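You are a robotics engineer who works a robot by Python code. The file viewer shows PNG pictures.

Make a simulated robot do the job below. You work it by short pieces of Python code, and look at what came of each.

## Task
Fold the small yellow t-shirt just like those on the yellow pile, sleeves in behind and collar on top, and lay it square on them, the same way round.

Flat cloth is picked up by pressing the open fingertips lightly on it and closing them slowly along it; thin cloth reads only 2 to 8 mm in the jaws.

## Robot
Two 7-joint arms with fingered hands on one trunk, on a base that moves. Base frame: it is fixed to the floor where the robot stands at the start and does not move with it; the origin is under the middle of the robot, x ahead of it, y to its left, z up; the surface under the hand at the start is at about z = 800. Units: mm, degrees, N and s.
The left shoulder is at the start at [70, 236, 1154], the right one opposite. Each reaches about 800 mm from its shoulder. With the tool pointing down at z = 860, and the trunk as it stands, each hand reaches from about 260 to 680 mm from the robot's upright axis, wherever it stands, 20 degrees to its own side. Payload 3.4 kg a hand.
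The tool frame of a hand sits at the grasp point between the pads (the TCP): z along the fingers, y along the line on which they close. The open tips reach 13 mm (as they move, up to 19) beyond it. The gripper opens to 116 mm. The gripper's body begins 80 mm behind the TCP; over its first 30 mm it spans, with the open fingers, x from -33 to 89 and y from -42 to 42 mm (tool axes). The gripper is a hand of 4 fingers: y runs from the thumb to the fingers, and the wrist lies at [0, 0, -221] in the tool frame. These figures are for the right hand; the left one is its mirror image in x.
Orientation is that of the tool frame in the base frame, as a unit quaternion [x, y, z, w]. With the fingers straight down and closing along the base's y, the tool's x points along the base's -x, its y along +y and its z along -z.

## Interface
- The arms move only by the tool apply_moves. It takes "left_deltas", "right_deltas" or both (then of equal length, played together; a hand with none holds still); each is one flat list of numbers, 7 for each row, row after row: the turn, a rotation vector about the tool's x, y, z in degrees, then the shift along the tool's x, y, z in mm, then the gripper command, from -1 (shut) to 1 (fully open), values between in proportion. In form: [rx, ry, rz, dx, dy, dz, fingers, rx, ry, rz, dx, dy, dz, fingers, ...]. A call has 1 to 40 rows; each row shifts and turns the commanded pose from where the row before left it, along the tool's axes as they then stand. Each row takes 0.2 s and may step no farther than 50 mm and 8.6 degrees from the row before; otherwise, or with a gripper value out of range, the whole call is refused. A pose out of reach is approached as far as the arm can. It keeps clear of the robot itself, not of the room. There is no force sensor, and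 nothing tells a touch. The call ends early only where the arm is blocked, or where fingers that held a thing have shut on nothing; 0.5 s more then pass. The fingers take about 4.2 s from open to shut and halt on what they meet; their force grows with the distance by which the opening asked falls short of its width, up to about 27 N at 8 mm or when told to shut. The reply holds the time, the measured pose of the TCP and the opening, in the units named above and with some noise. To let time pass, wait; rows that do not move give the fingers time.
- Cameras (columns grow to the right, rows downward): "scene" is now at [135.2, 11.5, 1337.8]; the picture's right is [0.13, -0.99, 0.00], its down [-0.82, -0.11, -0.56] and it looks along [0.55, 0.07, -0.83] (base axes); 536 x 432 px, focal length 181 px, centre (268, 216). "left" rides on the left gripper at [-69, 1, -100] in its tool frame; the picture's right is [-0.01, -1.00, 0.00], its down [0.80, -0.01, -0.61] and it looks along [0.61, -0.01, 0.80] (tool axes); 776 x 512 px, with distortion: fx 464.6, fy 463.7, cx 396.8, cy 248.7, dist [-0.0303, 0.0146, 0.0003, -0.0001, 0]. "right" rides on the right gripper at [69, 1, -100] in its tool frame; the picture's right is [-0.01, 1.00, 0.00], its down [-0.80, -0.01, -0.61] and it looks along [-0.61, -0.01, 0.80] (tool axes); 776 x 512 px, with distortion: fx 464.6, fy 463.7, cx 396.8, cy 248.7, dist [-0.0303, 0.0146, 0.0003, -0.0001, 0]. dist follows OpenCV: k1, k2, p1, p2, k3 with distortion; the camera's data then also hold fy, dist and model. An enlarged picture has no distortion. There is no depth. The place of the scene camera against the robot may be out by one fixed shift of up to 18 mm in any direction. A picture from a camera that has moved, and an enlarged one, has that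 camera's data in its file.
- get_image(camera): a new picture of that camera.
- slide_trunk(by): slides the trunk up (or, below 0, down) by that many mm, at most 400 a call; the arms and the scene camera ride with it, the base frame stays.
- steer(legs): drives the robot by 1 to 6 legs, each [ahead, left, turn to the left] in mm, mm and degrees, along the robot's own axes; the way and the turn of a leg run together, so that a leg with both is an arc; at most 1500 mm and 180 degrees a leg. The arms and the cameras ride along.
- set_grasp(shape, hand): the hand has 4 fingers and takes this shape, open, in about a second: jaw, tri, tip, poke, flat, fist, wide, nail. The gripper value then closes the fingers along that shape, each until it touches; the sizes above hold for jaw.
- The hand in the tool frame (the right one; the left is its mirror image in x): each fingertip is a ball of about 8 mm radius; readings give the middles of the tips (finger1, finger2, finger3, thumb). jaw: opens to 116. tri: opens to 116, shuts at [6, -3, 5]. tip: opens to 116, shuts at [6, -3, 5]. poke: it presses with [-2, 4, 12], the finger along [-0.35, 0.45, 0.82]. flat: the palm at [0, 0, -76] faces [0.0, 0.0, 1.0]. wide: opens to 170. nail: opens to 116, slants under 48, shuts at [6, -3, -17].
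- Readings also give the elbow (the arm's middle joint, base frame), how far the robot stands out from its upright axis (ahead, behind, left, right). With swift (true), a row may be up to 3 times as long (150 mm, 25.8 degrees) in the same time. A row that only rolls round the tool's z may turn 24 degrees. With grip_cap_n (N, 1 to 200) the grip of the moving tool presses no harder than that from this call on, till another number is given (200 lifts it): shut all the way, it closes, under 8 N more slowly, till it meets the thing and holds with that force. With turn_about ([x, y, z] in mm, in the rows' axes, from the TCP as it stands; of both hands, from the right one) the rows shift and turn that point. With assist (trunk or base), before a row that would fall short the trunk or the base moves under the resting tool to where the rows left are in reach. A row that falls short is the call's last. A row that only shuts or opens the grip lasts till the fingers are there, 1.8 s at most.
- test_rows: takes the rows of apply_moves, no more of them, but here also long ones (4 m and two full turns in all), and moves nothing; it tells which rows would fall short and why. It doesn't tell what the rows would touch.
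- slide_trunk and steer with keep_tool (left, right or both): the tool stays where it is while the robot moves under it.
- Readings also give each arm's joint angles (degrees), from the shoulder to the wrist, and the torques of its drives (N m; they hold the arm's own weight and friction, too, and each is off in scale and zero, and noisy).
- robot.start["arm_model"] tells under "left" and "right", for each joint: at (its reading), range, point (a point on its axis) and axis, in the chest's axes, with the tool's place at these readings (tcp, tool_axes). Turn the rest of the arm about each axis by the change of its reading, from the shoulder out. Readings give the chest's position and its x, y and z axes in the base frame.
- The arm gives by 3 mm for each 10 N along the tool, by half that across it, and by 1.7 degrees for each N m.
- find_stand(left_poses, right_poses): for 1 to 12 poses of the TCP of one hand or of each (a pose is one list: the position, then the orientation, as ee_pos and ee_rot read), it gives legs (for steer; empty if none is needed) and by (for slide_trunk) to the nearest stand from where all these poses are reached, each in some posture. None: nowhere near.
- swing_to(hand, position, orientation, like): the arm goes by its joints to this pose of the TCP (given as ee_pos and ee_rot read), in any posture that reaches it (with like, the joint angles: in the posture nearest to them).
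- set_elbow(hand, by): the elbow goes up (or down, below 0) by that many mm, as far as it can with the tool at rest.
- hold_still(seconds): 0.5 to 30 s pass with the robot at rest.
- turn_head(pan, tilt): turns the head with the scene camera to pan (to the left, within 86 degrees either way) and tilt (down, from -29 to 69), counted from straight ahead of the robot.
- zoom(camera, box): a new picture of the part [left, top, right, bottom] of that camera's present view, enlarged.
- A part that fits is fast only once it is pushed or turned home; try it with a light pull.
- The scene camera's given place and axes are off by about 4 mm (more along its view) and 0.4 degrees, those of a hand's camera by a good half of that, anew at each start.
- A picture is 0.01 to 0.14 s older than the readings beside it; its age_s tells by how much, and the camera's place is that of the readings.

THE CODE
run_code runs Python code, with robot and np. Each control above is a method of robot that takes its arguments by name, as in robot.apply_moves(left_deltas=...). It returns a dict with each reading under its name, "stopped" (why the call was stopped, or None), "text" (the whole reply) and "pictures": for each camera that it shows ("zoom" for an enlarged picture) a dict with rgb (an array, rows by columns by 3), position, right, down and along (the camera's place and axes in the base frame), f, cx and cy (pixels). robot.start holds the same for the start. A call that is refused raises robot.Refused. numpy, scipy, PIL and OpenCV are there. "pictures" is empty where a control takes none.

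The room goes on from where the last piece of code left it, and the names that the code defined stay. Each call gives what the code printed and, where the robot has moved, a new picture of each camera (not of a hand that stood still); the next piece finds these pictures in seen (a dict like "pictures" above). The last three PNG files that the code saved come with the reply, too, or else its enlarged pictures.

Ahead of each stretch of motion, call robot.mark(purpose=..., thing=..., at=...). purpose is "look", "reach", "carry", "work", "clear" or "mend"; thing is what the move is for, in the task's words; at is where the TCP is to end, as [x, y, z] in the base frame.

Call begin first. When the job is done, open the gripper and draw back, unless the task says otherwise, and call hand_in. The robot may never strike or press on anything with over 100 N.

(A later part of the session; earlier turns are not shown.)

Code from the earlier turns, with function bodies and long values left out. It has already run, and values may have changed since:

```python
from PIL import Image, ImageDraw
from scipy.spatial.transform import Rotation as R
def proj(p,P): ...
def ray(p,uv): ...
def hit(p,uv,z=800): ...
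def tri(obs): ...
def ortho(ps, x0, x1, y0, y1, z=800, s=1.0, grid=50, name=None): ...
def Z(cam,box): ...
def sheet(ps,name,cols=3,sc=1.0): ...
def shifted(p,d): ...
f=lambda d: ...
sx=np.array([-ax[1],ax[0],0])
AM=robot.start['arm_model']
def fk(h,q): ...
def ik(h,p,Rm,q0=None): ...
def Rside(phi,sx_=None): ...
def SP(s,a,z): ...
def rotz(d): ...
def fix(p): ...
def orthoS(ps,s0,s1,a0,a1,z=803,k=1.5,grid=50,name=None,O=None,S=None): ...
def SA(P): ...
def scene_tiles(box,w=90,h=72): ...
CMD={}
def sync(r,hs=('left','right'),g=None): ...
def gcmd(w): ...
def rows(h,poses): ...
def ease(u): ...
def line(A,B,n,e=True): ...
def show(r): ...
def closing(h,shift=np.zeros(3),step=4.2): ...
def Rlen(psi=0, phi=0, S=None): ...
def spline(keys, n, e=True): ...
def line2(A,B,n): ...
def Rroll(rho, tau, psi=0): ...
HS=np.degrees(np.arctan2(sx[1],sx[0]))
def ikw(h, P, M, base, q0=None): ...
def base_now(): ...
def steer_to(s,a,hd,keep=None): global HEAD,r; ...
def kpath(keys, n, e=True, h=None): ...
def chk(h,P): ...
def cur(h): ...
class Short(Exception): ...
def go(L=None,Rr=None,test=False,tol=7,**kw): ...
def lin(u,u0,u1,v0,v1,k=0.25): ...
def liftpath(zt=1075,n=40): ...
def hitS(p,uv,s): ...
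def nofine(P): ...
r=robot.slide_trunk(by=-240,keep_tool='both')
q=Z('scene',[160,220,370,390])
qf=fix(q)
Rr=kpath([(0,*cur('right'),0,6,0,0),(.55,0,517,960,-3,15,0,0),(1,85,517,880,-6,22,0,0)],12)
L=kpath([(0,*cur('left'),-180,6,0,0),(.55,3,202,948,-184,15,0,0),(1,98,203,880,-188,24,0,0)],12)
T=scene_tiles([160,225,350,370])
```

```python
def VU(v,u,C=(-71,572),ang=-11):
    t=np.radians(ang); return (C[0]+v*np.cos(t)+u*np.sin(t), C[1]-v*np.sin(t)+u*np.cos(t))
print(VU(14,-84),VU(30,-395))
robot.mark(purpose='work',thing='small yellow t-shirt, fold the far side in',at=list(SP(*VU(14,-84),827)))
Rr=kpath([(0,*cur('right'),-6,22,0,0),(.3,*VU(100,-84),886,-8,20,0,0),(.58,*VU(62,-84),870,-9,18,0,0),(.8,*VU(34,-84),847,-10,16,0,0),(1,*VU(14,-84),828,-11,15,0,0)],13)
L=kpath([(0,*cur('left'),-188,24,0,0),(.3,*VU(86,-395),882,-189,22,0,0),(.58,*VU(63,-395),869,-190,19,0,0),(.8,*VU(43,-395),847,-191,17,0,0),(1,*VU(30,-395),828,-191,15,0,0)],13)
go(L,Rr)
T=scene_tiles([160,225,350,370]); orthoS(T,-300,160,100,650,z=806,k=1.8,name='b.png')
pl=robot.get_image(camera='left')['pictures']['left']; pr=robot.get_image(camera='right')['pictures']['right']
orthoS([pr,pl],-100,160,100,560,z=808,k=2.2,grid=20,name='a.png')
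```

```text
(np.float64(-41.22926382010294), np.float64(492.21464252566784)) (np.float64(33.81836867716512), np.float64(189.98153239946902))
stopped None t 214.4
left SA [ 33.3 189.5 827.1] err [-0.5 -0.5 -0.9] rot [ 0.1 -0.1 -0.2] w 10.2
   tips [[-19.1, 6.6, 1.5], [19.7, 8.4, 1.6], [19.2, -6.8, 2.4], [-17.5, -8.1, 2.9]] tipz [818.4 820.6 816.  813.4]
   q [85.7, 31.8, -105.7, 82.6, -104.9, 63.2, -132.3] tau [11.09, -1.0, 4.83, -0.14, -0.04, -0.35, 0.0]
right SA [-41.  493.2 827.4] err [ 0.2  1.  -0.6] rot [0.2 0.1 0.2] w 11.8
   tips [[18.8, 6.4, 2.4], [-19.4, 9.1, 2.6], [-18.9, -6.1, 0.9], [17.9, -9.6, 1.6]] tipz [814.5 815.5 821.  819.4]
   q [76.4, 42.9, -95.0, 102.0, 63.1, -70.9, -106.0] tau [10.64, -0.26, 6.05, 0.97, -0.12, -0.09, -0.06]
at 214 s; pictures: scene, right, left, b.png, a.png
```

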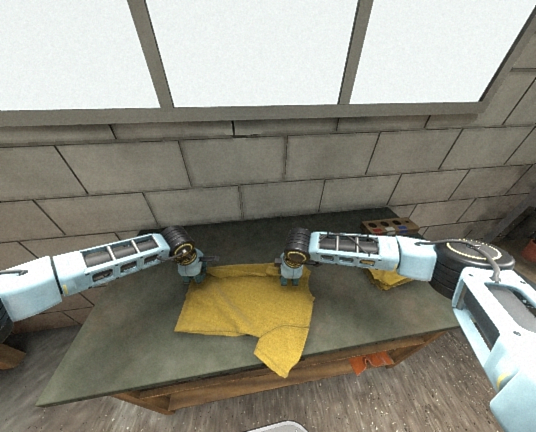

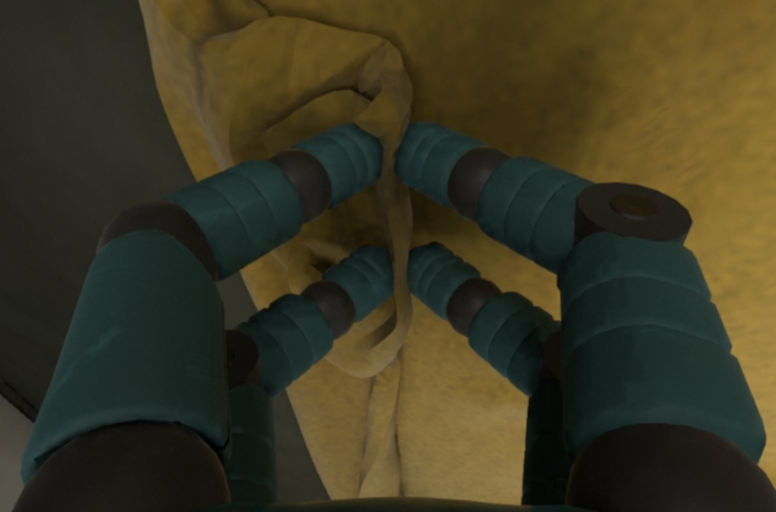

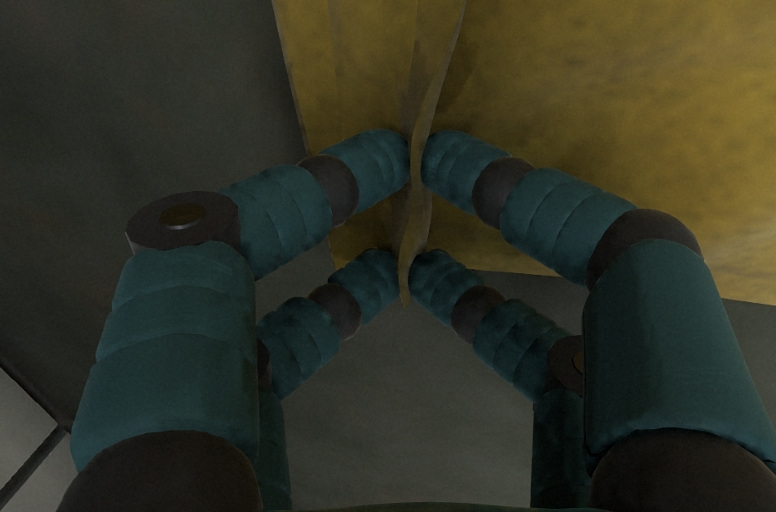

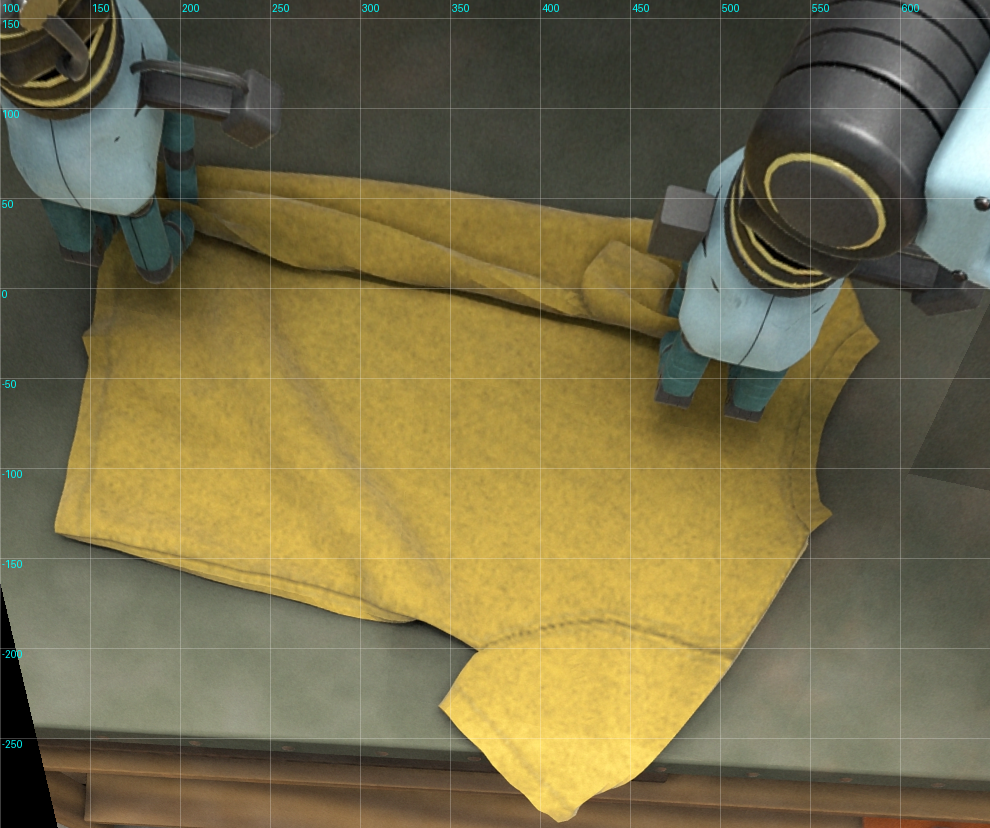

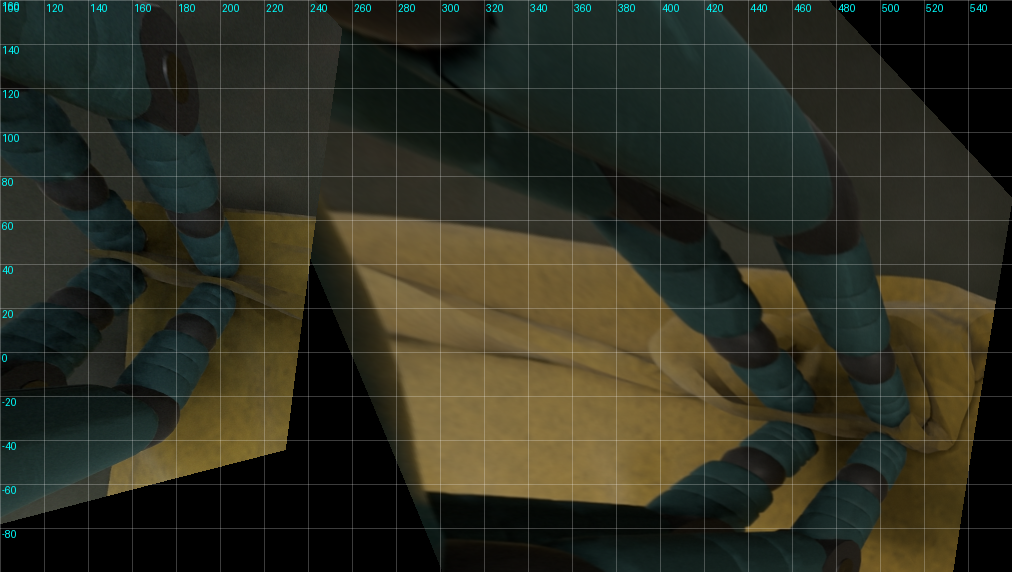

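```python
robot.mark(purpose='reach',thing='small yellow t-shirt, near sleeve and near hem corner',at=list(SP(-229,438,812)))
rc=cur('right'); lc=cur('left')
Rr=nofine(kpath([(0,*rc,-11,15,0,0),(.28,rc[0]-3,rc[1],828,-11,14,0,28),(.5,rc[0]-22,rc[1]-3,885,-10,10,0,34),(.8,-180,452,895,-8,3,0,36),(1,-226,440,870,-6,0,0,36)],22,e=False))
L=nofine(kpath([(0,*lc,-191,15,0,0),(.28,lc[0]-3,lc[1],828,-191,14,0,28),(.5,lc[0]-20,lc[1]-3,885,-191,10,0,34),(.8,-85,172,890,-192,3,0,36),(1,-112,167,870,-193,0,0,36)],22,e=False))
go(L,Rr)
T=scene_tiles([160,225,350,380]); orthoS(T,-300,160,100,650,z=806,k=1.8,name='b.png')
pl=robot.get_image(camera='left')['pictures']['left']; pr=robot.get_image(camera='right')['pictures']['right']
orthoS([pr,pl],-300,-40,100,500,z=804,k=2.5,grid=20,name='a.png')
```

```text
stopped None t 219.5
left SA [-112.6  166.3  869.3] err [-0.6 -0.7 -0.7] rot [-0.2 -0.2 -0.3] w 34.1
   tips [[-19.4, 26.2, 5.8], [19.1, 26.4, 4.8], [18.6, -25.3, 5.3], [-17.7, -26.6, 4.8]] tipz [855.6 856.5 855.9 856.5]
   q [90.3, 48.6, -103.5, 112.0, -95.0, 77.4, -127.1] tau [8.57, -0.95, 4.99, 0.27, 0.19, -0.19, 0.07]
right SA [-225.7  440.1  869.2] err [ 0.3  0.1 -0.8] rot [0.  0.4 0.4] w 34.4
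   tips [[18.3, 25.1, 5.2], [-19.6, 24.5, 5.2], [-19.2, -25.7, 5.7], [18.1, -25.7, 5.5]] tipz [856.1 855.8 855.4 855.8]
   q [77.8, 44.5, -93.7, 130.7, 75.3, -86.8, -88.6] tau [7.92, -0.25, 5.18, 0.92, 0.05, -0.14, -0.04]
at 219 s; pictures: scene, right, left, b.png, a.png
```

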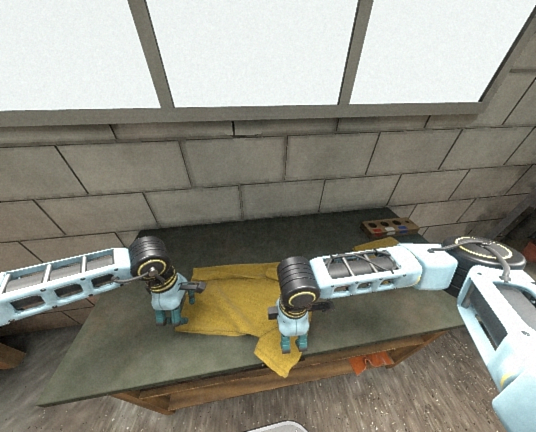

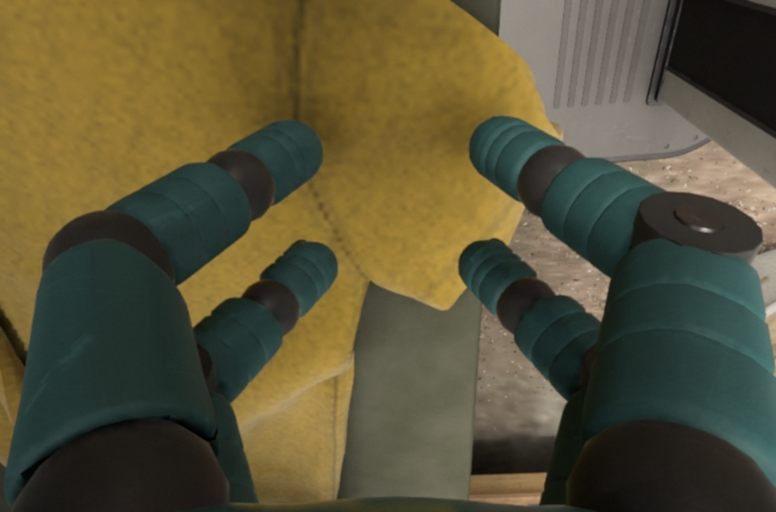

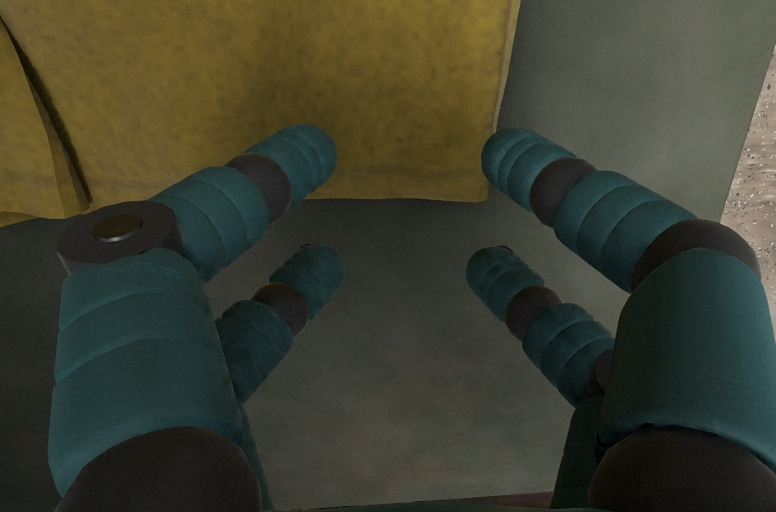

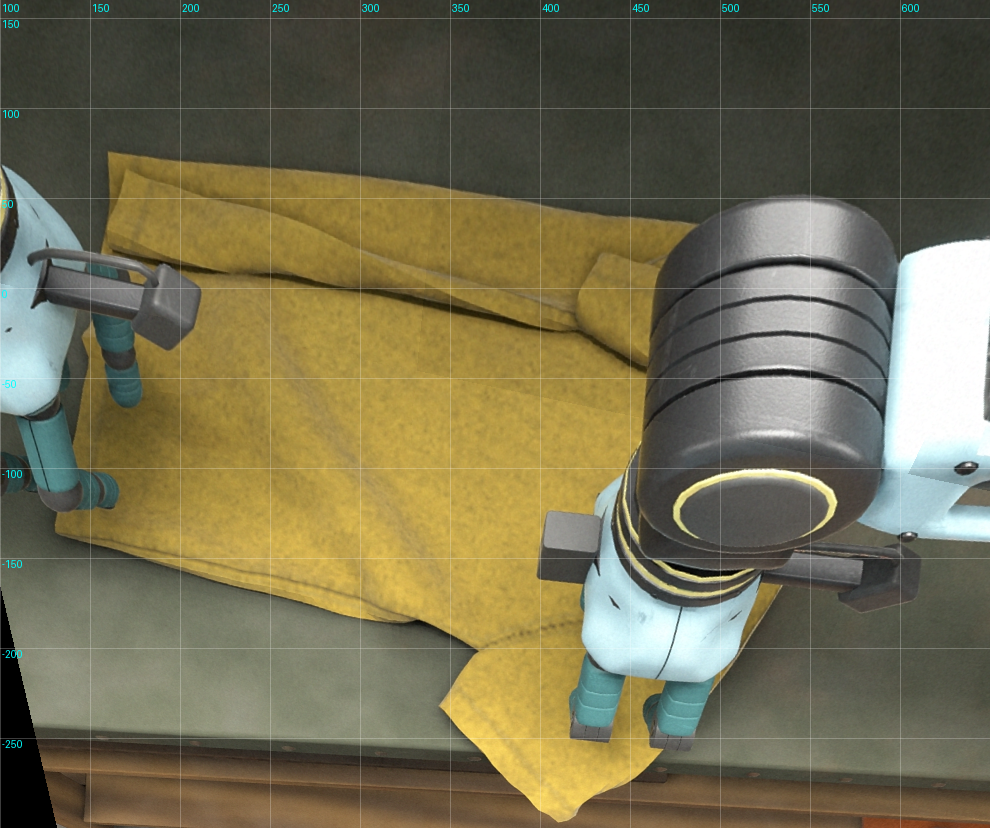

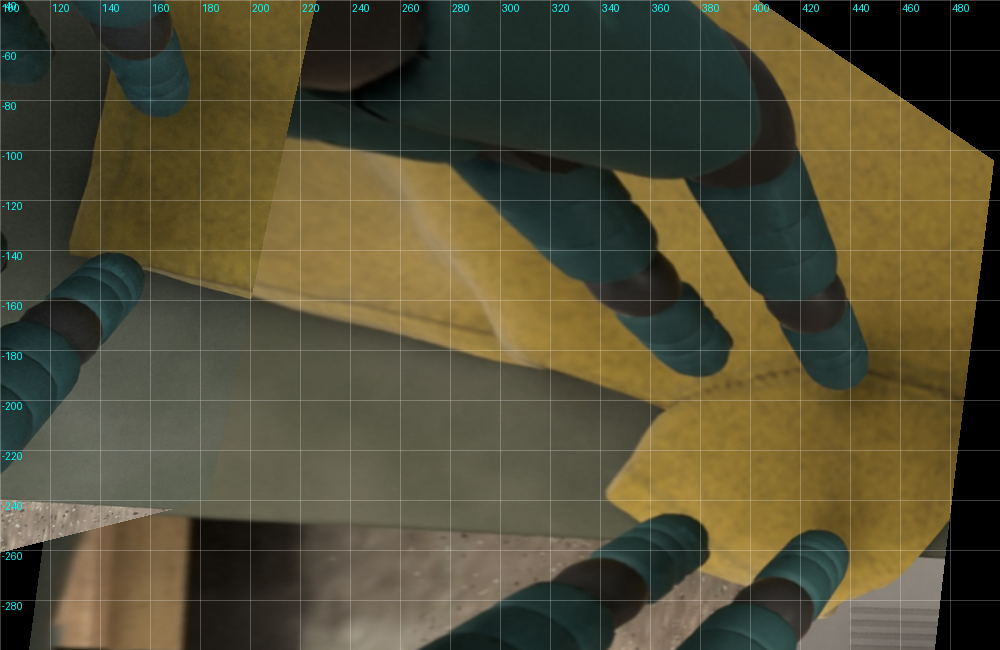

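```python
L=line(CMD['left'],(SP(-119,165,812.3),Rroll(-193,0),36),6); Rr=line(CMD['right'],(SP(-228,444,812.3),Rroll(-4,0),36),6)
go(L,Rr)
robot.mark(purpose='work',thing='small yellow t-shirt, pinch the near sleeve and hem corner',at=list(SP(-228,444,812)))
go(closing('left'),closing('right'))
sheet([Z('left',[270,60,570,380]),Z('right',[270,60,570,380])],'a.png',2)
```

```text
stopped None t 221.3
left SA [-119.1  164.7  815. ] err [-0.1 -0.3  2.7] rot [-0.4 -0.1 -0.1] w 34.7
   tips [[-19.4, 26.2, 5.8], [19.1, 26.4, 4.8], [18.6, -25.3, 5.3], [-17.7, -26.6, 4.8]] tipz [801.4 802.3 801.5 802. ]
   q [85.7, 46.9, -108.3, 109.5, -100.7, 70.6, -126.2] tau [5.43, -0.71, 1.66, 0.21, 0.36, -0.05, 0.01]
right SA [-227.7  444.2  814.8] err [0.3 0.2 2.5] rot [0.3 0.4 0.3] w 35.8
   tips [[19.0, 25.1, 3.8], [-18.8, 25.8, 3.9], [-19.2, -25.7, 5.7], [18.1, -25.7, 5.5]] tipz [803.  802.7 801.1 801.5]
   q [73.1, 44.1, -99.9, 127.0, 66.6, -80.8, -91.6] tau [5.11, 0.65, 1.04, 0.71, 0.13, -0.38, -0.03]
stopped None t 224.4
left SA [-118.4  164.7  812.8] err [ 0.6 -0.3  0.5] rot [-0.2 -0.1 -0.1] w 12.8
   tips [[-18.8, 6.4, 2.3], [19.0, 7.9, 2.7], [18.9, -7.6, 2.6], [-19.2, -10.3, 1.5]] tipz [802.6 802.1 802.1 803.3]
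   q [85.6, 46.8, -108.4, 109.4, -100.7, 70.5, -126.2] tau [6.67, -0.42, 3.09, 1.05, 0.5, 0.0, 0.05]
right SA [-227.   444.2  812.9] err [1.  0.2 0.6] rot [0.3 0.2 0.1] w 13.1
   tips [[19.1, 5.3, 1.7], [-19.3, 8.3, 2.1], [-19.0, -7.3, 2.2], [18.9, -10.3, 1.8]] tipz [803.2 802.7 802.7 803.2]
   q [72.9, 44.2, -100.0, 127.0, 66.3, -80.6, -91.7] tau [5.97, 0.04, 2.49, 1.68, 0.38, -0.1, -0.01]
at 224 s; pictures: scene, right, left, a.png
```

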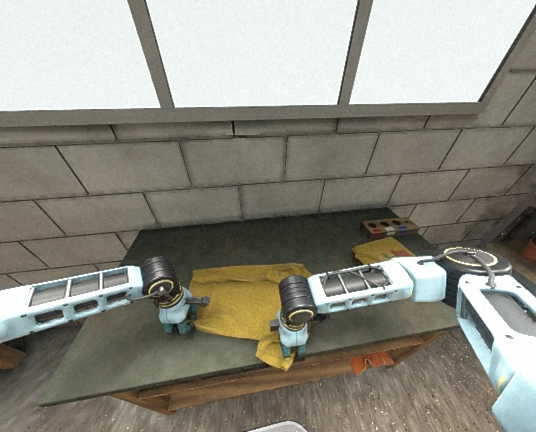

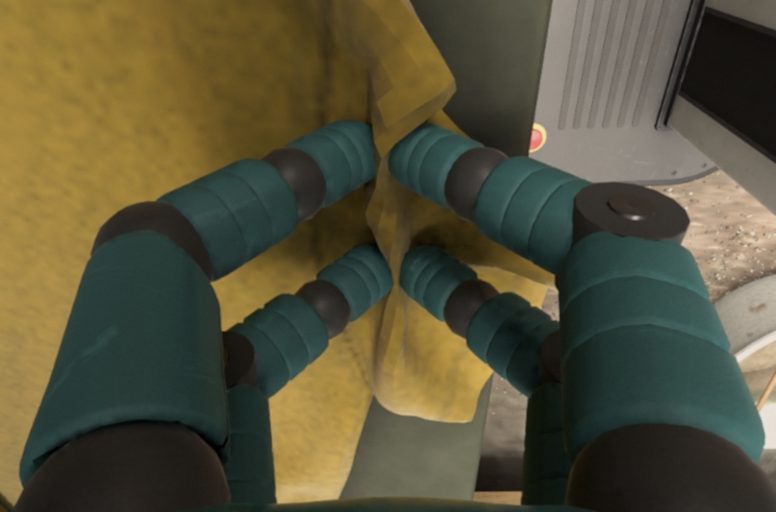

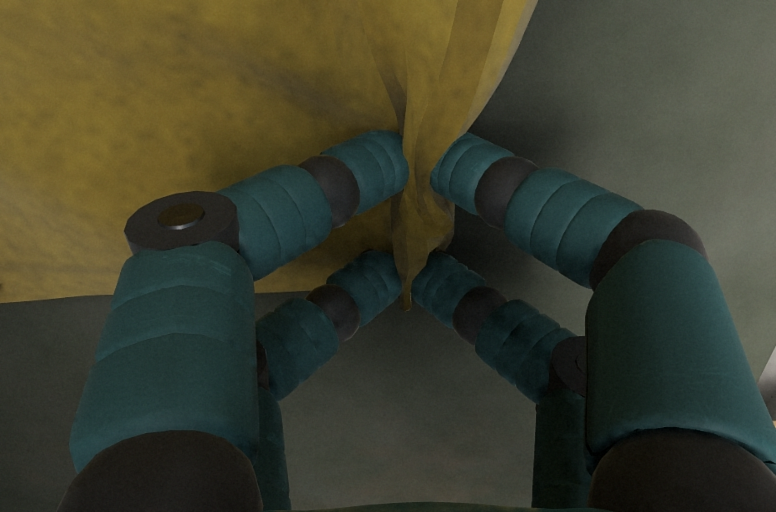

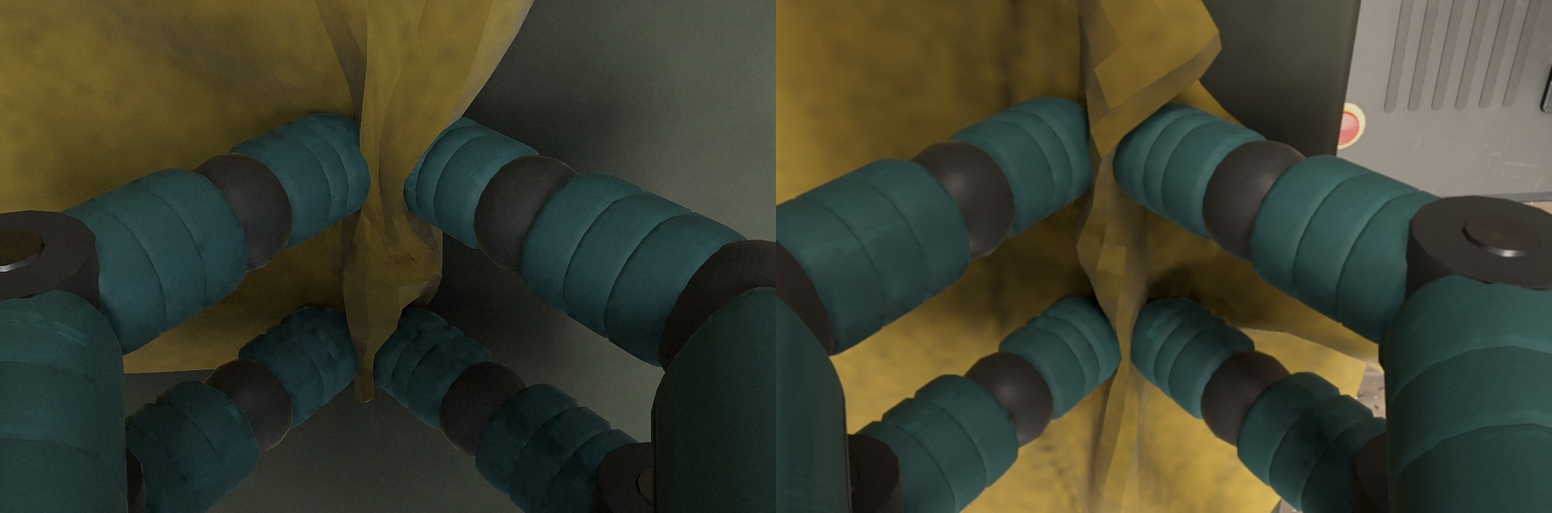

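```python
robot.mark(purpose='work',thing='small yellow t-shirt, fold the near side in',at=list(SP(*VU(-20,-94),829)))
Rr=kpath([(0,*cur('right'),-4,0,0,0),(.18,*VU(-165,-95),846,-6,0,0,0),(.38,*VU(-130,-94),874,-8,-2,0,0),(.54,*VU(-95,-94),881,-10,-4,0,0),(.7,*VU(-62,-94),869,-11,-6,0,0),(.86,*VU(-37,-94),847,-11,-8,0,0),(1,*VU(-22,-94),829,-11,-8,0,0)],18)
L=kpath([(0,*cur('left'),-193,0,0,0),(.18,*VU(-124,-391),832,-193,0,0,0),(.38,*VU(-112,-392),852,-192,-2,0,0),(.54,*VU(-94,-393),861,-192,-4,0,0),(.7,*VU(-77,-394),853,-191,-6,0,0),(.86,*VU(-64,-395),839,-191,-8,0,0),(1,*VU(-57,-395),828,-191,-8,0,0)],18)
go(L,Rr)
OV=SP(-71,572,0); SV=rotz(-11)@sx
T=scene_tiles([160,225,350,370]); orthoS(T,-180,180,-480,60,z=808,k=1.9,name='b.png',O=OV,S=SV)
pl=robot.get_image(camera='left')['pictures']['left']; pr=robot.get_image(camera='right')['pictures']['right']
orthoS([pr,pl],-160,140,-460,0,z=808,k=2.2,grid=20,name='a.png',O=OV,S=SV)
```

```text
stopped None t 228.5
left SA [-51.4 173.  827. ] err [ 0.2 -0.4 -1. ] rot [-0.1 -0.2 -0.2] w 12.6
   tips [[-19.4, 6.7, 1.8], [19.0, 7.9, 2.7], [18.9, -7.6, 2.6], [-19.2, -10.3, 1.5]] tipz [816.9 814.7 816.9 819.5]
   q [84.5, 34.6, -102.9, 83.3, -86.5, 78.4, -141.1] tau [11.02, -0.53, 4.68, 0.33, 0.18, -0.13, 0.06]
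right SA [-74.1 476.2 828.4] err [ 0.6  0.7 -0.6] rot [0.1 0.2 0.2] w 13.0
   tips [[19.1, 5.3, 1.7], [-19.3, 8.3, 2.1], [-19.0, -7.3, 2.2], [18.9, -10.3, 1.8]] tipz [820.  818.9 816.7 817.8]
   q [76.8, 33.2, -92.2, 85.9, 85.6, -84.8, -117.7] tau [11.47, -0.43, 5.58, 0.59, -0.01, -0.16, 0.0]
at 229 s; pictures: scene, right, left, b.png, a.png
```

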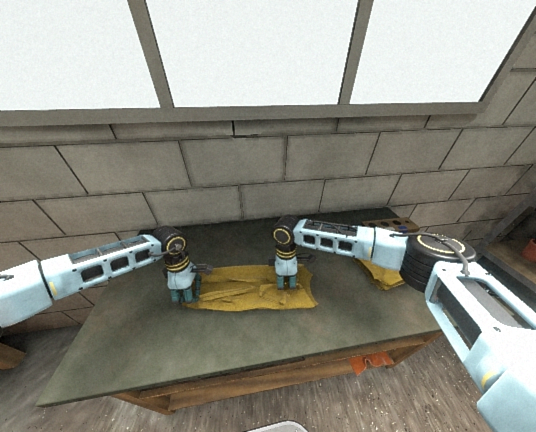

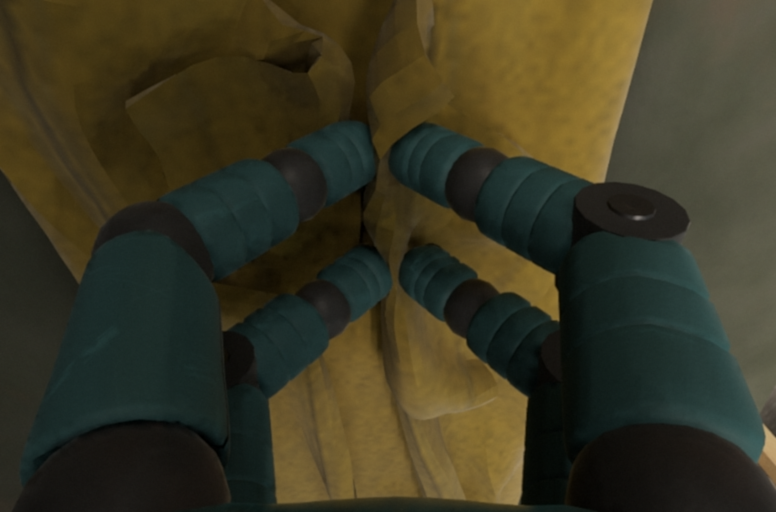

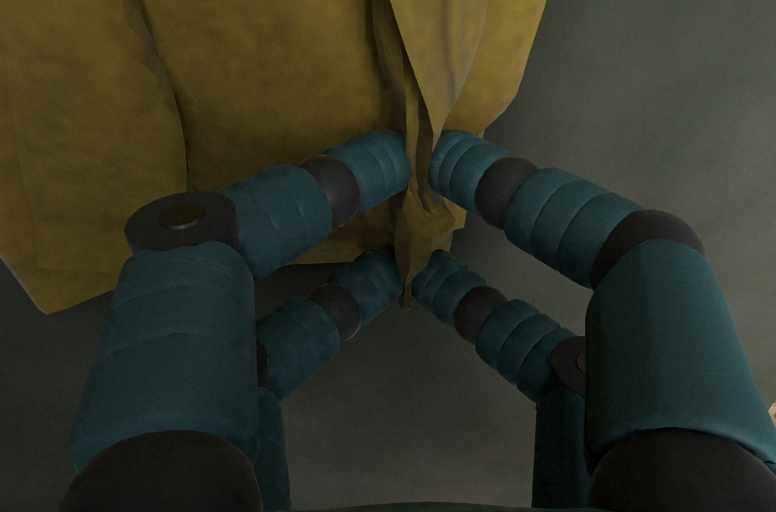

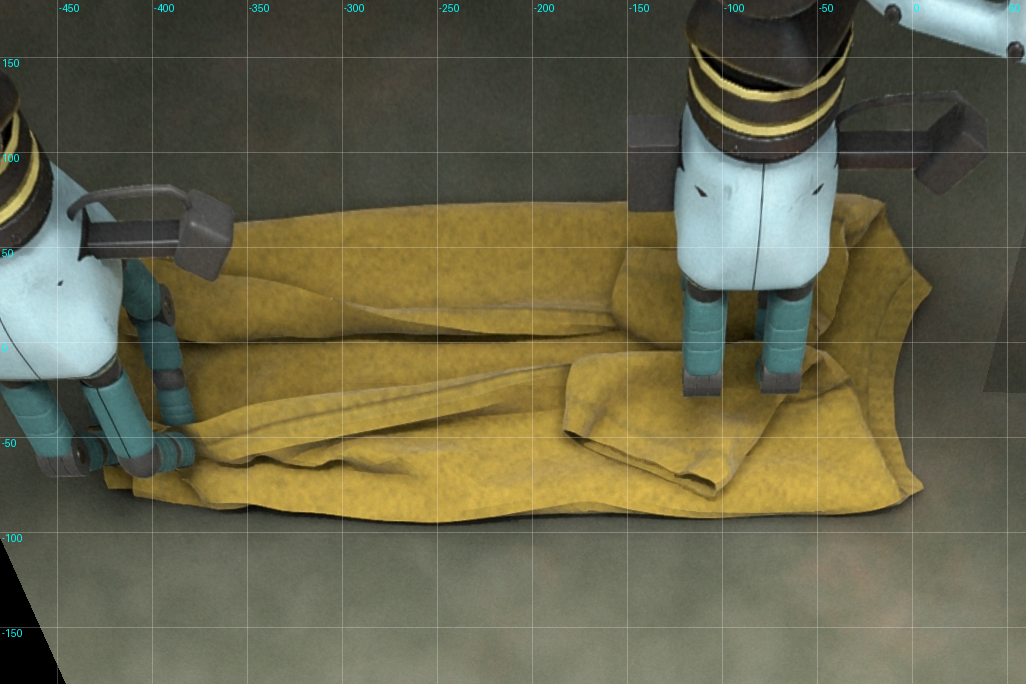

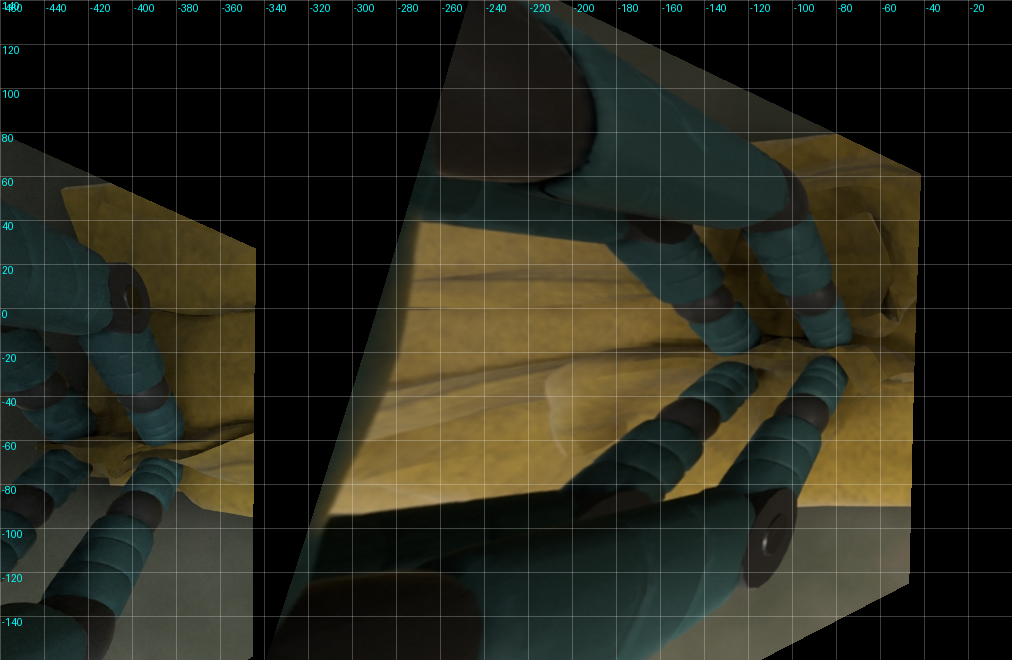

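```python
import inspect
print(CMD)
p=robot.get_image(camera='scene')
print(p['text'][:1500])
```

```text
{'left': [array([536.2,  97.9, 828. ]), array([[-0.1,  1. , -0.1],
       [ 1. ,  0.1, -0. ],
       [-0. , -0.1, -1. ]]), 0.0], 'right': [array([ 614.6, -194.8,  829. ]), array([[ 0.1, -1. , -0.1],
       [-1. , -0.1, -0. ],
       [ 0. ,  0.1, -1. ]]), 0.0]}
taken
at 229 s; pictures: none, as the robot has not moved
```

```python
print(p.keys())
ps=p['pictures']; print(ps.keys())
Image.fromarray(ps['scene']['rgb']).resize((1072,864),Image.LANCZOS).save('sc.png')
T=scene_tiles([150,130,470,290])
orthoS(T,-260,160,60,1060,z=806,k=1.4,name='o1.png')
sheet([Image.fromarray(robot.get_image(camera=c)['pictures'][c]['rgb']) for c in ('left','right')],'h.png',2)
```

```text
dict_keys(['stopped', 'text', 'taken', 'pictures'])
dict_keys(['scene'])
Traceback (most recent call last):
  File "code70", line 6, in <module>
    sheet([Image.fromarray(robot.get_image(camera=c)['pictures'][c]['rgb']) for c in ('left','right')],'h.png',2)
    ~~~~~^^^^^^^^^^^^^^^^^^^^^^^^^^^^^^^^^^^^^^^^^^^^^^^^^^^^^^^^^^^^^^^^^^^^^^^^^^^^^^^^^^^^^^^^^^^^^^^^^^^^^^^^
  File "code5", line 7, in sheet
    w=max(p['rgb'].shape[1] for p in ps);h=max(p['rgb'].shape[0] for p in ps)
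  File "code5", line 7, in <genexpr>
    w=max(p['rgb'].shape[1] for p in ps);h=max(p['rgb'].shape[0] for p in ps)
          ~^^^^^^^
TypeError: 'Image' object is not subscriptable
at 229 s; pictures: sc.png, o1.png
```

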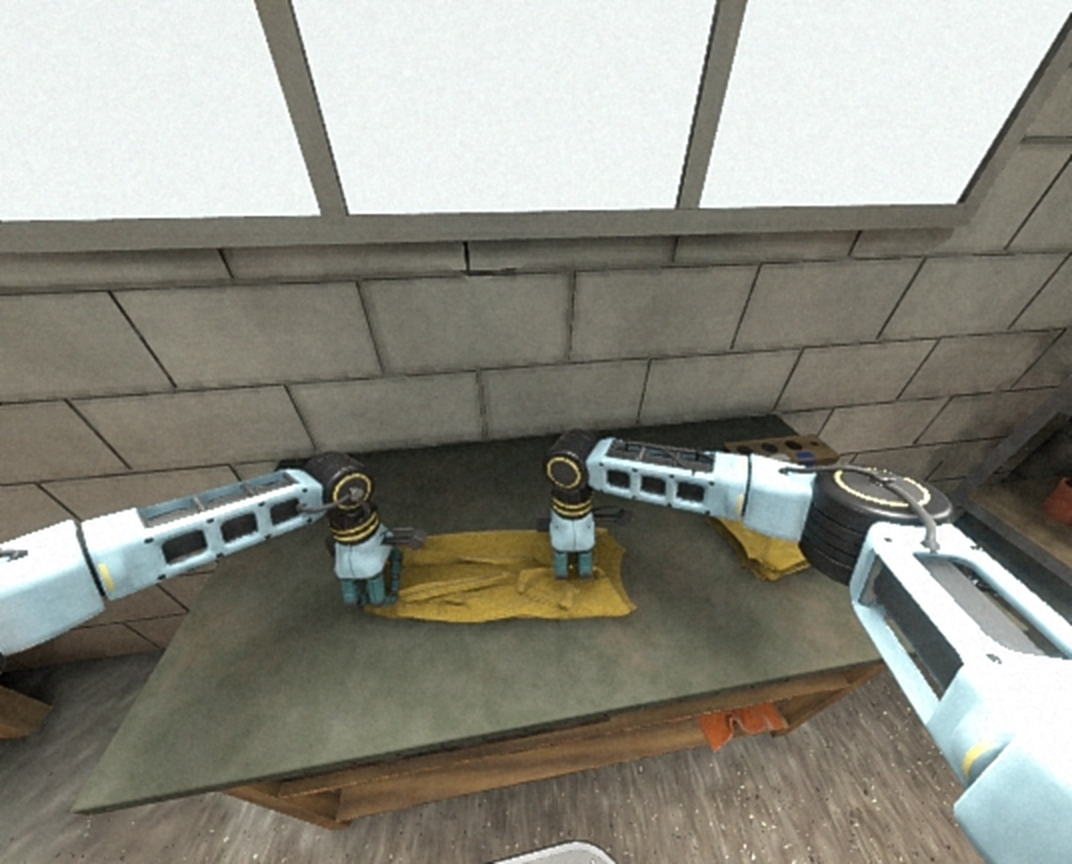

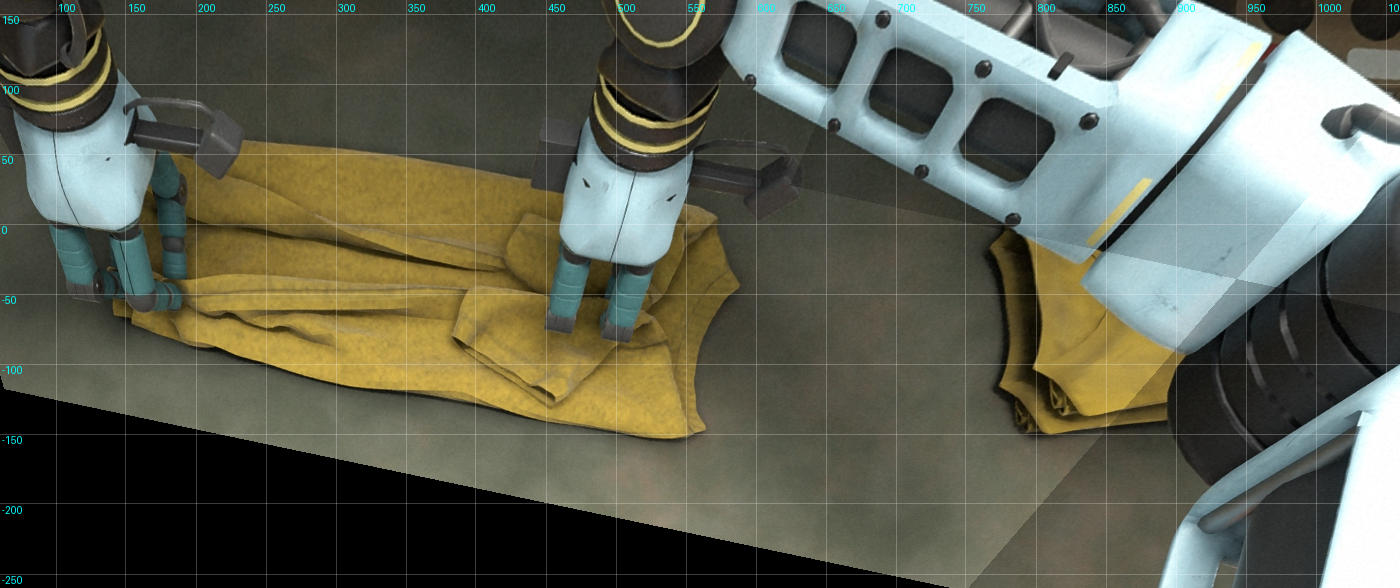

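```python
pl=robot.get_image(camera='left')['pictures']['left']; pr=robot.get_image(camera='right')['pictures']['right']
sheet([pl,pr],'h.png',2)
orthoS(T,-140,140,-470,60,z=806,k=2.4,name='o1.png',O=OV,S=SV,grid=25)
```

```text
at 229 s; pictures: h.png, o1.png
```

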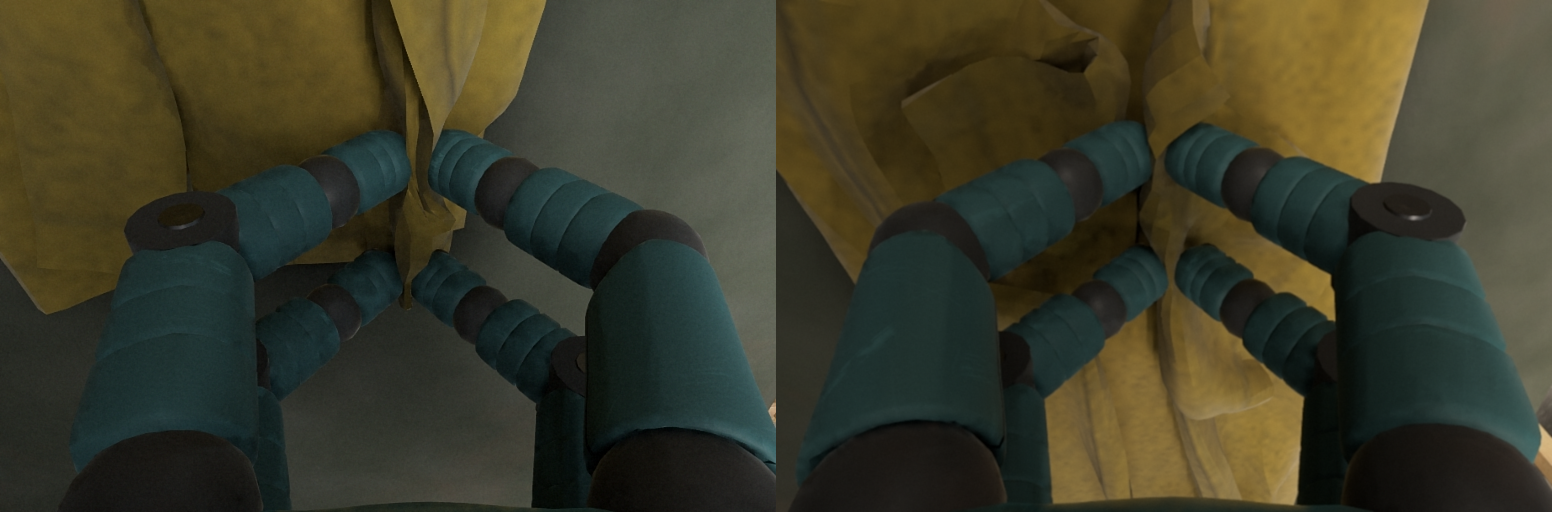

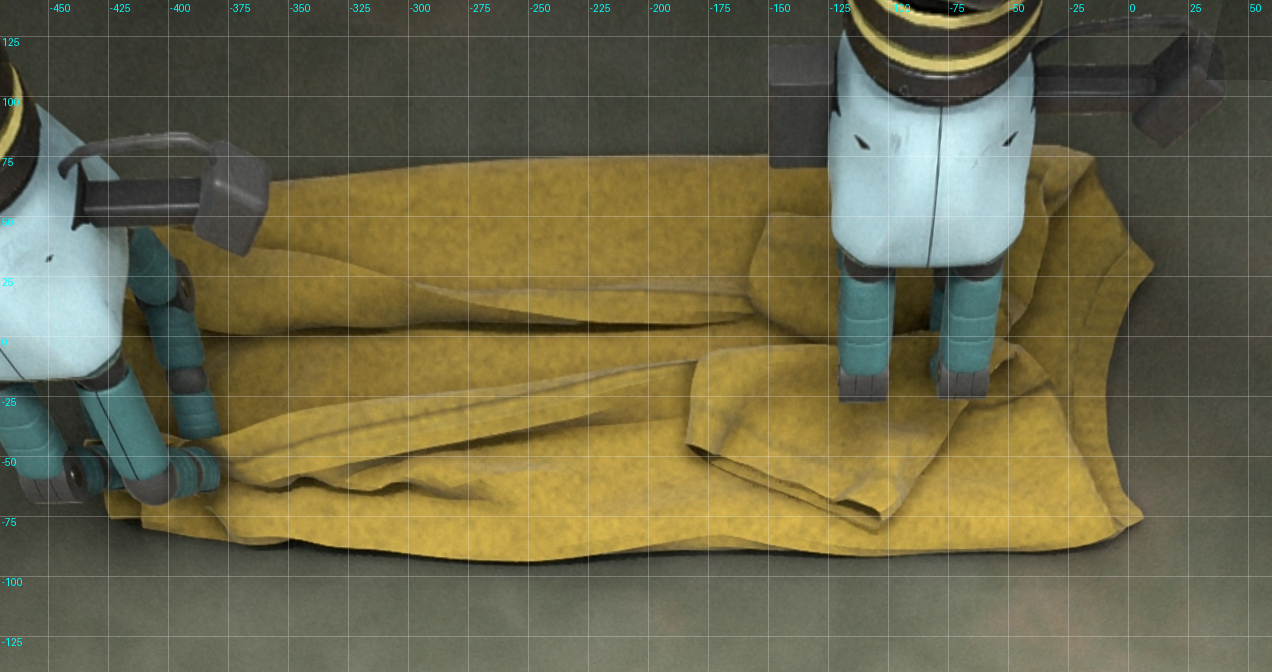

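```python
print(r['text'])
for h in ('left','right'):
    print(h,[ (j['range']) for j in robot.start['arm_model'][h]['joints']] if 'joints' in robot.start['arm_model'][h] else robot.start['arm_model'][h].keys())
print(np.round(Rlen(),2)); print(np.round(Rroll(-90,0),2))
```

```text
clock: 228.5
left_ee_pos: [536.2, 98.4, 827.0]
left_ee_rot: [0.651, 0.756, -0.061, -0.033]
left_grip_width: 12.6
left_shape: jaw
left_fingertips: [[-19.4, 6.7, 1.8], [19.0, 7.9, 2.7], [18.9, -7.6, 2.6], [-19.2, -10.3, 1.5]]
left_joint angles: [84.5, 34.6, -102.9, 83.3, -86.5, 78.4, -141.1]
left_joint torques: [11.02, -0.53, 4.68, 0.33, 0.18, -0.13, 0.06]
left_elbow: [300.0, 238.0, 1135.0]
right_ee_pos: [615.4, -195.2, 828.4]
right_ee_rot: [0.754, -0.653, -0.033, 0.061]
right_grip_width: 13.0
right_shape: jaw
right_fingertips: [[19.1, 5.3, 1.7], [-19.3, 8.3, 2.1], [-19.0, -7.3, 2.2], [18.9, -10.3, 1.8]]
right_joint angles: [76.8, 33.2, -92.2, 85.9, 85.6, -84.8, -117.7]
right_joint torques: [11.47, -0.43, 5.58, 0.59, -0.01, -0.16, 0.0]
right_elbow: [519.0, -459.0, 1108.0]
left joints allow a turn about the tool's z of: [30.0, -310.0]
right joints allow a turn about the tool's z of: [290.0, -50.0]
trunk travel left (down, up): [-672.0, 268.0]
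robot x, y, heading: [115.5, -206.9, 17.7]
stands out: [580.0, 260.0, 440.0, 430.0]
chest position: [120.0, -205.6, 1164.7]
chest axes: [[0.9533, 0.302, -0.0033], [-0.302, 0.9533, -0.0001], [0.0032, 0.0011, 1.0]]
head pan, tilt: [-10.1, 37.9]
left dict_keys(['at', 'range', 'point', 'axis', 'slides', 'tcp', 'tool_axes'])
right dict_keys(['at', 'range', 'point', 'axis', 'slides', 'tcp', 'tool_axes'])
[[-0.9 -0.3  0. ]
 [-0.3  0.9  0. ]
 [ 0.   0.  -1. ]]
[[-0.9 -0.3  0. ]
 [-0.3  0.9  0. ]
 [ 0.   0.  -1. ]]
at 229 s; pictures: none, as the robot has not moved
```

```python
print(AM['left']['range']); print(AM['right']['range'])
qL=np.array(r['left_joint angles']); qR=np.array(r['right_joint angles'])
qL0=qL.copy(); qL0[6]=-40; qR0=qR.copy(); qR0[6]=-40
def ev(name,Lp,Rp,base):
    o=[]
    for h,pp,q0 in (('left',Lp,qL0),('right',Rp,qR0)):
        q,e,_=ikw(h,SP(*pp[:3]),Rroll(*pp[3:6]),base,q0)
        rg=np.array(AM[h]['range']); mg=np.minimum(q-rg[:,0],rg[:,1]-q)
        o.append(f"{h[0]} e{e:4.0f} q{np.round(q).astype(int)} m{mg.min():.0f}@{mg.argmin()+1}")
    print(name,base,' | '.join(o))
print(VU(46,-35),VU(-55,-25))
for a in (430,470,510,550):
  for hd in (0,-10,-20):
    ev('grasp',(-19,546,812,-101,0,0),(-120,537,812,-101,5,0),(-549,a,hd,1164))
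```

```text
[[-66.0, 170.0], [-23.0, 147.0], [-147.0, 147.0], [2.0, 144.0], [-164.0, 164.0], [-115.0, 115.0], [-172.0, 172.0]]
[[-66.0, 170.0], [-23.0, 147.0], [-147.0, 147.0], [2.0, 144.0], [-164.0, 164.0], [-115.0, 115.0], [-172.0, 172.0]]
(np.float64(-19.16683472322839), np.float64(546.4202623666529)) (np.float64(-120.2192702052079), np.float64(536.9648256680985))
grasp (-549, 430, 0, 1164) l e  17 q[  74  -21  -90   29 -102   78  -50] m2@2 | r e   0 q[ 72  38 -94 108  67 -79  -6] m36@6
grasp (-549, 430, -10, 1164) l e   0 q[  80   -4 -102   46  -89   75  -40] m19@2 | r e   0 q[ 73  23 -95  97  69 -79 -13] m36@6
grasp (-549, 430, -20, 1164) l e   0 q[  82   16 -103   67  -91   73  -29] m39@2 | r e   0 q[ 74   8 -96  85  71 -78 -20] m31@2
grasp (-549, 470, 0, 1164) l e   0 q[  78  -17 -102   32  -88   76  -51] m6@2 | r e   0 q[ 72  30 -94 104  67 -80  -3] m35@6
grasp (-549, 470, -10, 1164) l e   0 q[  81    6 -103   59  -90   74  -37] m29@2 | r e   0 q[ 73  16 -95  92  69 -80 -10] m35@6
grasp (-549, 470, -20, 1164) l e   0 q[  83   25 -104   77  -93   73  -28] m42@6 | r e   0 q[ 74   1 -96  80  71 -79 -17] m24@2
grasp (-549, 510, 0, 1164) l e   0 q[  80   -5 -102   48  -90   75  -47] m18@2 | r e   0 q[ 72  22 -94  99  67 -81   0] m34@6
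grasp (-549, 510, -10, 1164) l e   0 q[  82   15 -103   69  -92   73  -36] m38@2 | r e   0 q[ 73   8 -95  87  69 -80  -8] m31@2
grasp (-549, 510, -20, 1164) l e   0 q[  83   33 -104   84  -94   72  -28] m43@3 | r e   0 q[ 74  -6 -96  74  71 -79 -16] m17@2
grasp (-549, 550, 0, 1164) l e   0 q[  81    4 -103   59  -91   74  -46] m27@2 | r e   0 q[ 72  14 -94  92  68 -82   1] m33@6
grasp (-549, 550, -10, 1164) l e   0 q[  83   23 -104   76  -93   73  -36] m42@6 | r e   0 q[ 73   0 -96  80  70 -80  -6] m23@2
grasp (-549, 550, -20, 1164) l e   0 q[  84   40 -105   90  -95   71  -30] m42@3 | r e   0 q[ 73 -14 -97  66  72 -79 -15] m9@2
at 229 s; pictures: none, as the robot has not moved
```

```python
def rel(pose,base_from,base_to):
    # pose (s,a,z,rho,tau,psi) for base_from -> same robot-relative pose for base_to ; returns P,M
    P=SP(*pose[:3]); M=Rroll(*pose[3:6])
    O1=SP(base_from[0],base_from[1],0); O2=SP(base_to[0],base_to[1],0); Q=rotz(base_to[2]-base_from[2])
    return O2+Q@(P-O1),Q@M
def bnow():
    P,h=base_now(); s_,a_,_=SA(P); return (s_,a_,h-HS)
print(bnow())
def tform(Lp,Rp,base,w=40):
    PL,ML=rel(Lp,base,bnow()); PR,MR=rel(Rp,base,bnow())
    upL=(CMD['left'][0]+[0,0,70],CMD['left'][1],w); upR=(CMD['right'][0]+[0,0,70],CMD['right'][1],w)
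    L=[upL,(PL+[0,0,60],ML,w),(PL,ML,w)]; Rr=[upR,(PR+[0,0,60],MR,w),(PR,MR,w)]
    t=robot.test_rows(left_deltas=rows('left',L),right_deltas=rows('right',Rr)); return t['text']
for d in (130,115,100,90):
    print(d,tform((-19,546,812,-101,0,0),(-19-d,537,812,-101,0,0),(-549,460,-10))[:700])
```

```text
(np.float64(-549.5334275050017), np.float64(321.4478698466235), np.float64(-1.6708395720712161))
130 every row is in reach
left fingertips at the last pose, as now bent (base frame): [[641.0, -24.0, 810.0], [604.0, -34.0, 809.0], [609.0, -49.0, 809.0], [645.0, -40.0, 809.0]]
right fingertips at the last pose, as now bent (base frame): [[487.0, -90.0, 809.0], [522.0, -76.0, 808.0], [527.0, -92.0, 808.0], [491.0, -106.0, 808.0]]
115 every row is in reach
left fingertips at the last pose, as now bent (base frame): [[641.0, -24.0, 810.0], [604.0, -34.0, 809.0], [609.0, -49.0, 809.0], [645.0, -40.0, 809.0]]
right fingertips at the last pose, as now bent (base frame): [[500.0, -83.0, 809.0], [536.0, -69.0, 808.0], [540.0, -85.0, 808.0], [505.0, -99.0, 808.0]]
100 every row is in reach
left fingertips at the last pose, as now bent (base frame): [[641.0, -24.0, 810.0], [604.0, -34.0, 809.0], [609.0, -49.0, 809.0], [645.0, -40.0, 809.0]]
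right fingertips at the last pose, as now bent (base frame): [[513.0, -76.0, 809.0], [549.0, -63.0, 808.0], [554.0, -78.0, 808.0], [518.0, -92.0, 808.0]]
90 every row is in reach
left fingertips at the last pose, as now bent (base frame): [[641.0, -24.0, 810.0], [604.0, -34.0, 809.0], [609.0, -49.0, 809.0], [645.0, -40.0, 809.0]]
right fingertips at the last pose, as now bent (base frame): [[522.0, -72.0, 809.0], [558.0, -58.0, 808.0], [562.0, -73.0, 808.0], [527.0, -87.0, 808.0]]
at 229 s; pictures: scene
```

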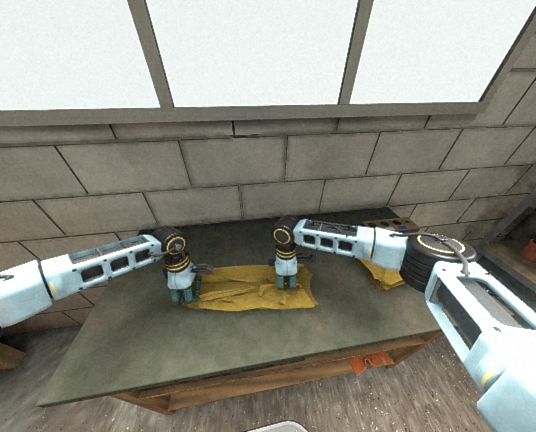

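```python
print(40,tform((-19,546,812,-101,0,0),(-19-40,537,812,-101,0,0),(-549,460,-10))[:500])
z1=Z('scene',[250,195,370,300]); z2=Z('scene',[110,210,230,315]); sheet([z2,z1],'z.png',2)
print(z1['f'],z1['rgb'].shape,z1['position'])
for h in ('left','right'):
    P=np.array(r[h+'_ee_pos']); M=R.from_quat(r[h+'_ee_rot']).as_matrix(); W=P+M@[0,0,-221]
    print(h,proj(z1 if h=='right' else z2,W))
```

```text
40 every row is in reach
left fingertips at the last pose, as now bent (base frame): [[641.0, -24.0, 810.0], [604.0, -34.0, 809.0], [609.0, -49.0, 809.0], [645.0, -40.0, 809.0]]
right fingertips at the last pose, as now bent (base frame): [[567.0, -49.0, 809.0], [602.0, -35.0, 808.0], [607.0, -50.0, 808.0], [571.0, -64.0, 808.0]]
745.5 (432, 536, 3) [ 269.  -177.1 1377.3]
left (array([277. , 115.5]), np.float64(464.5587527929994))
right (array([179.3, 132.7]), np.float64(495.4936779641603))
at 229 s; pictures: scene, z.png
```

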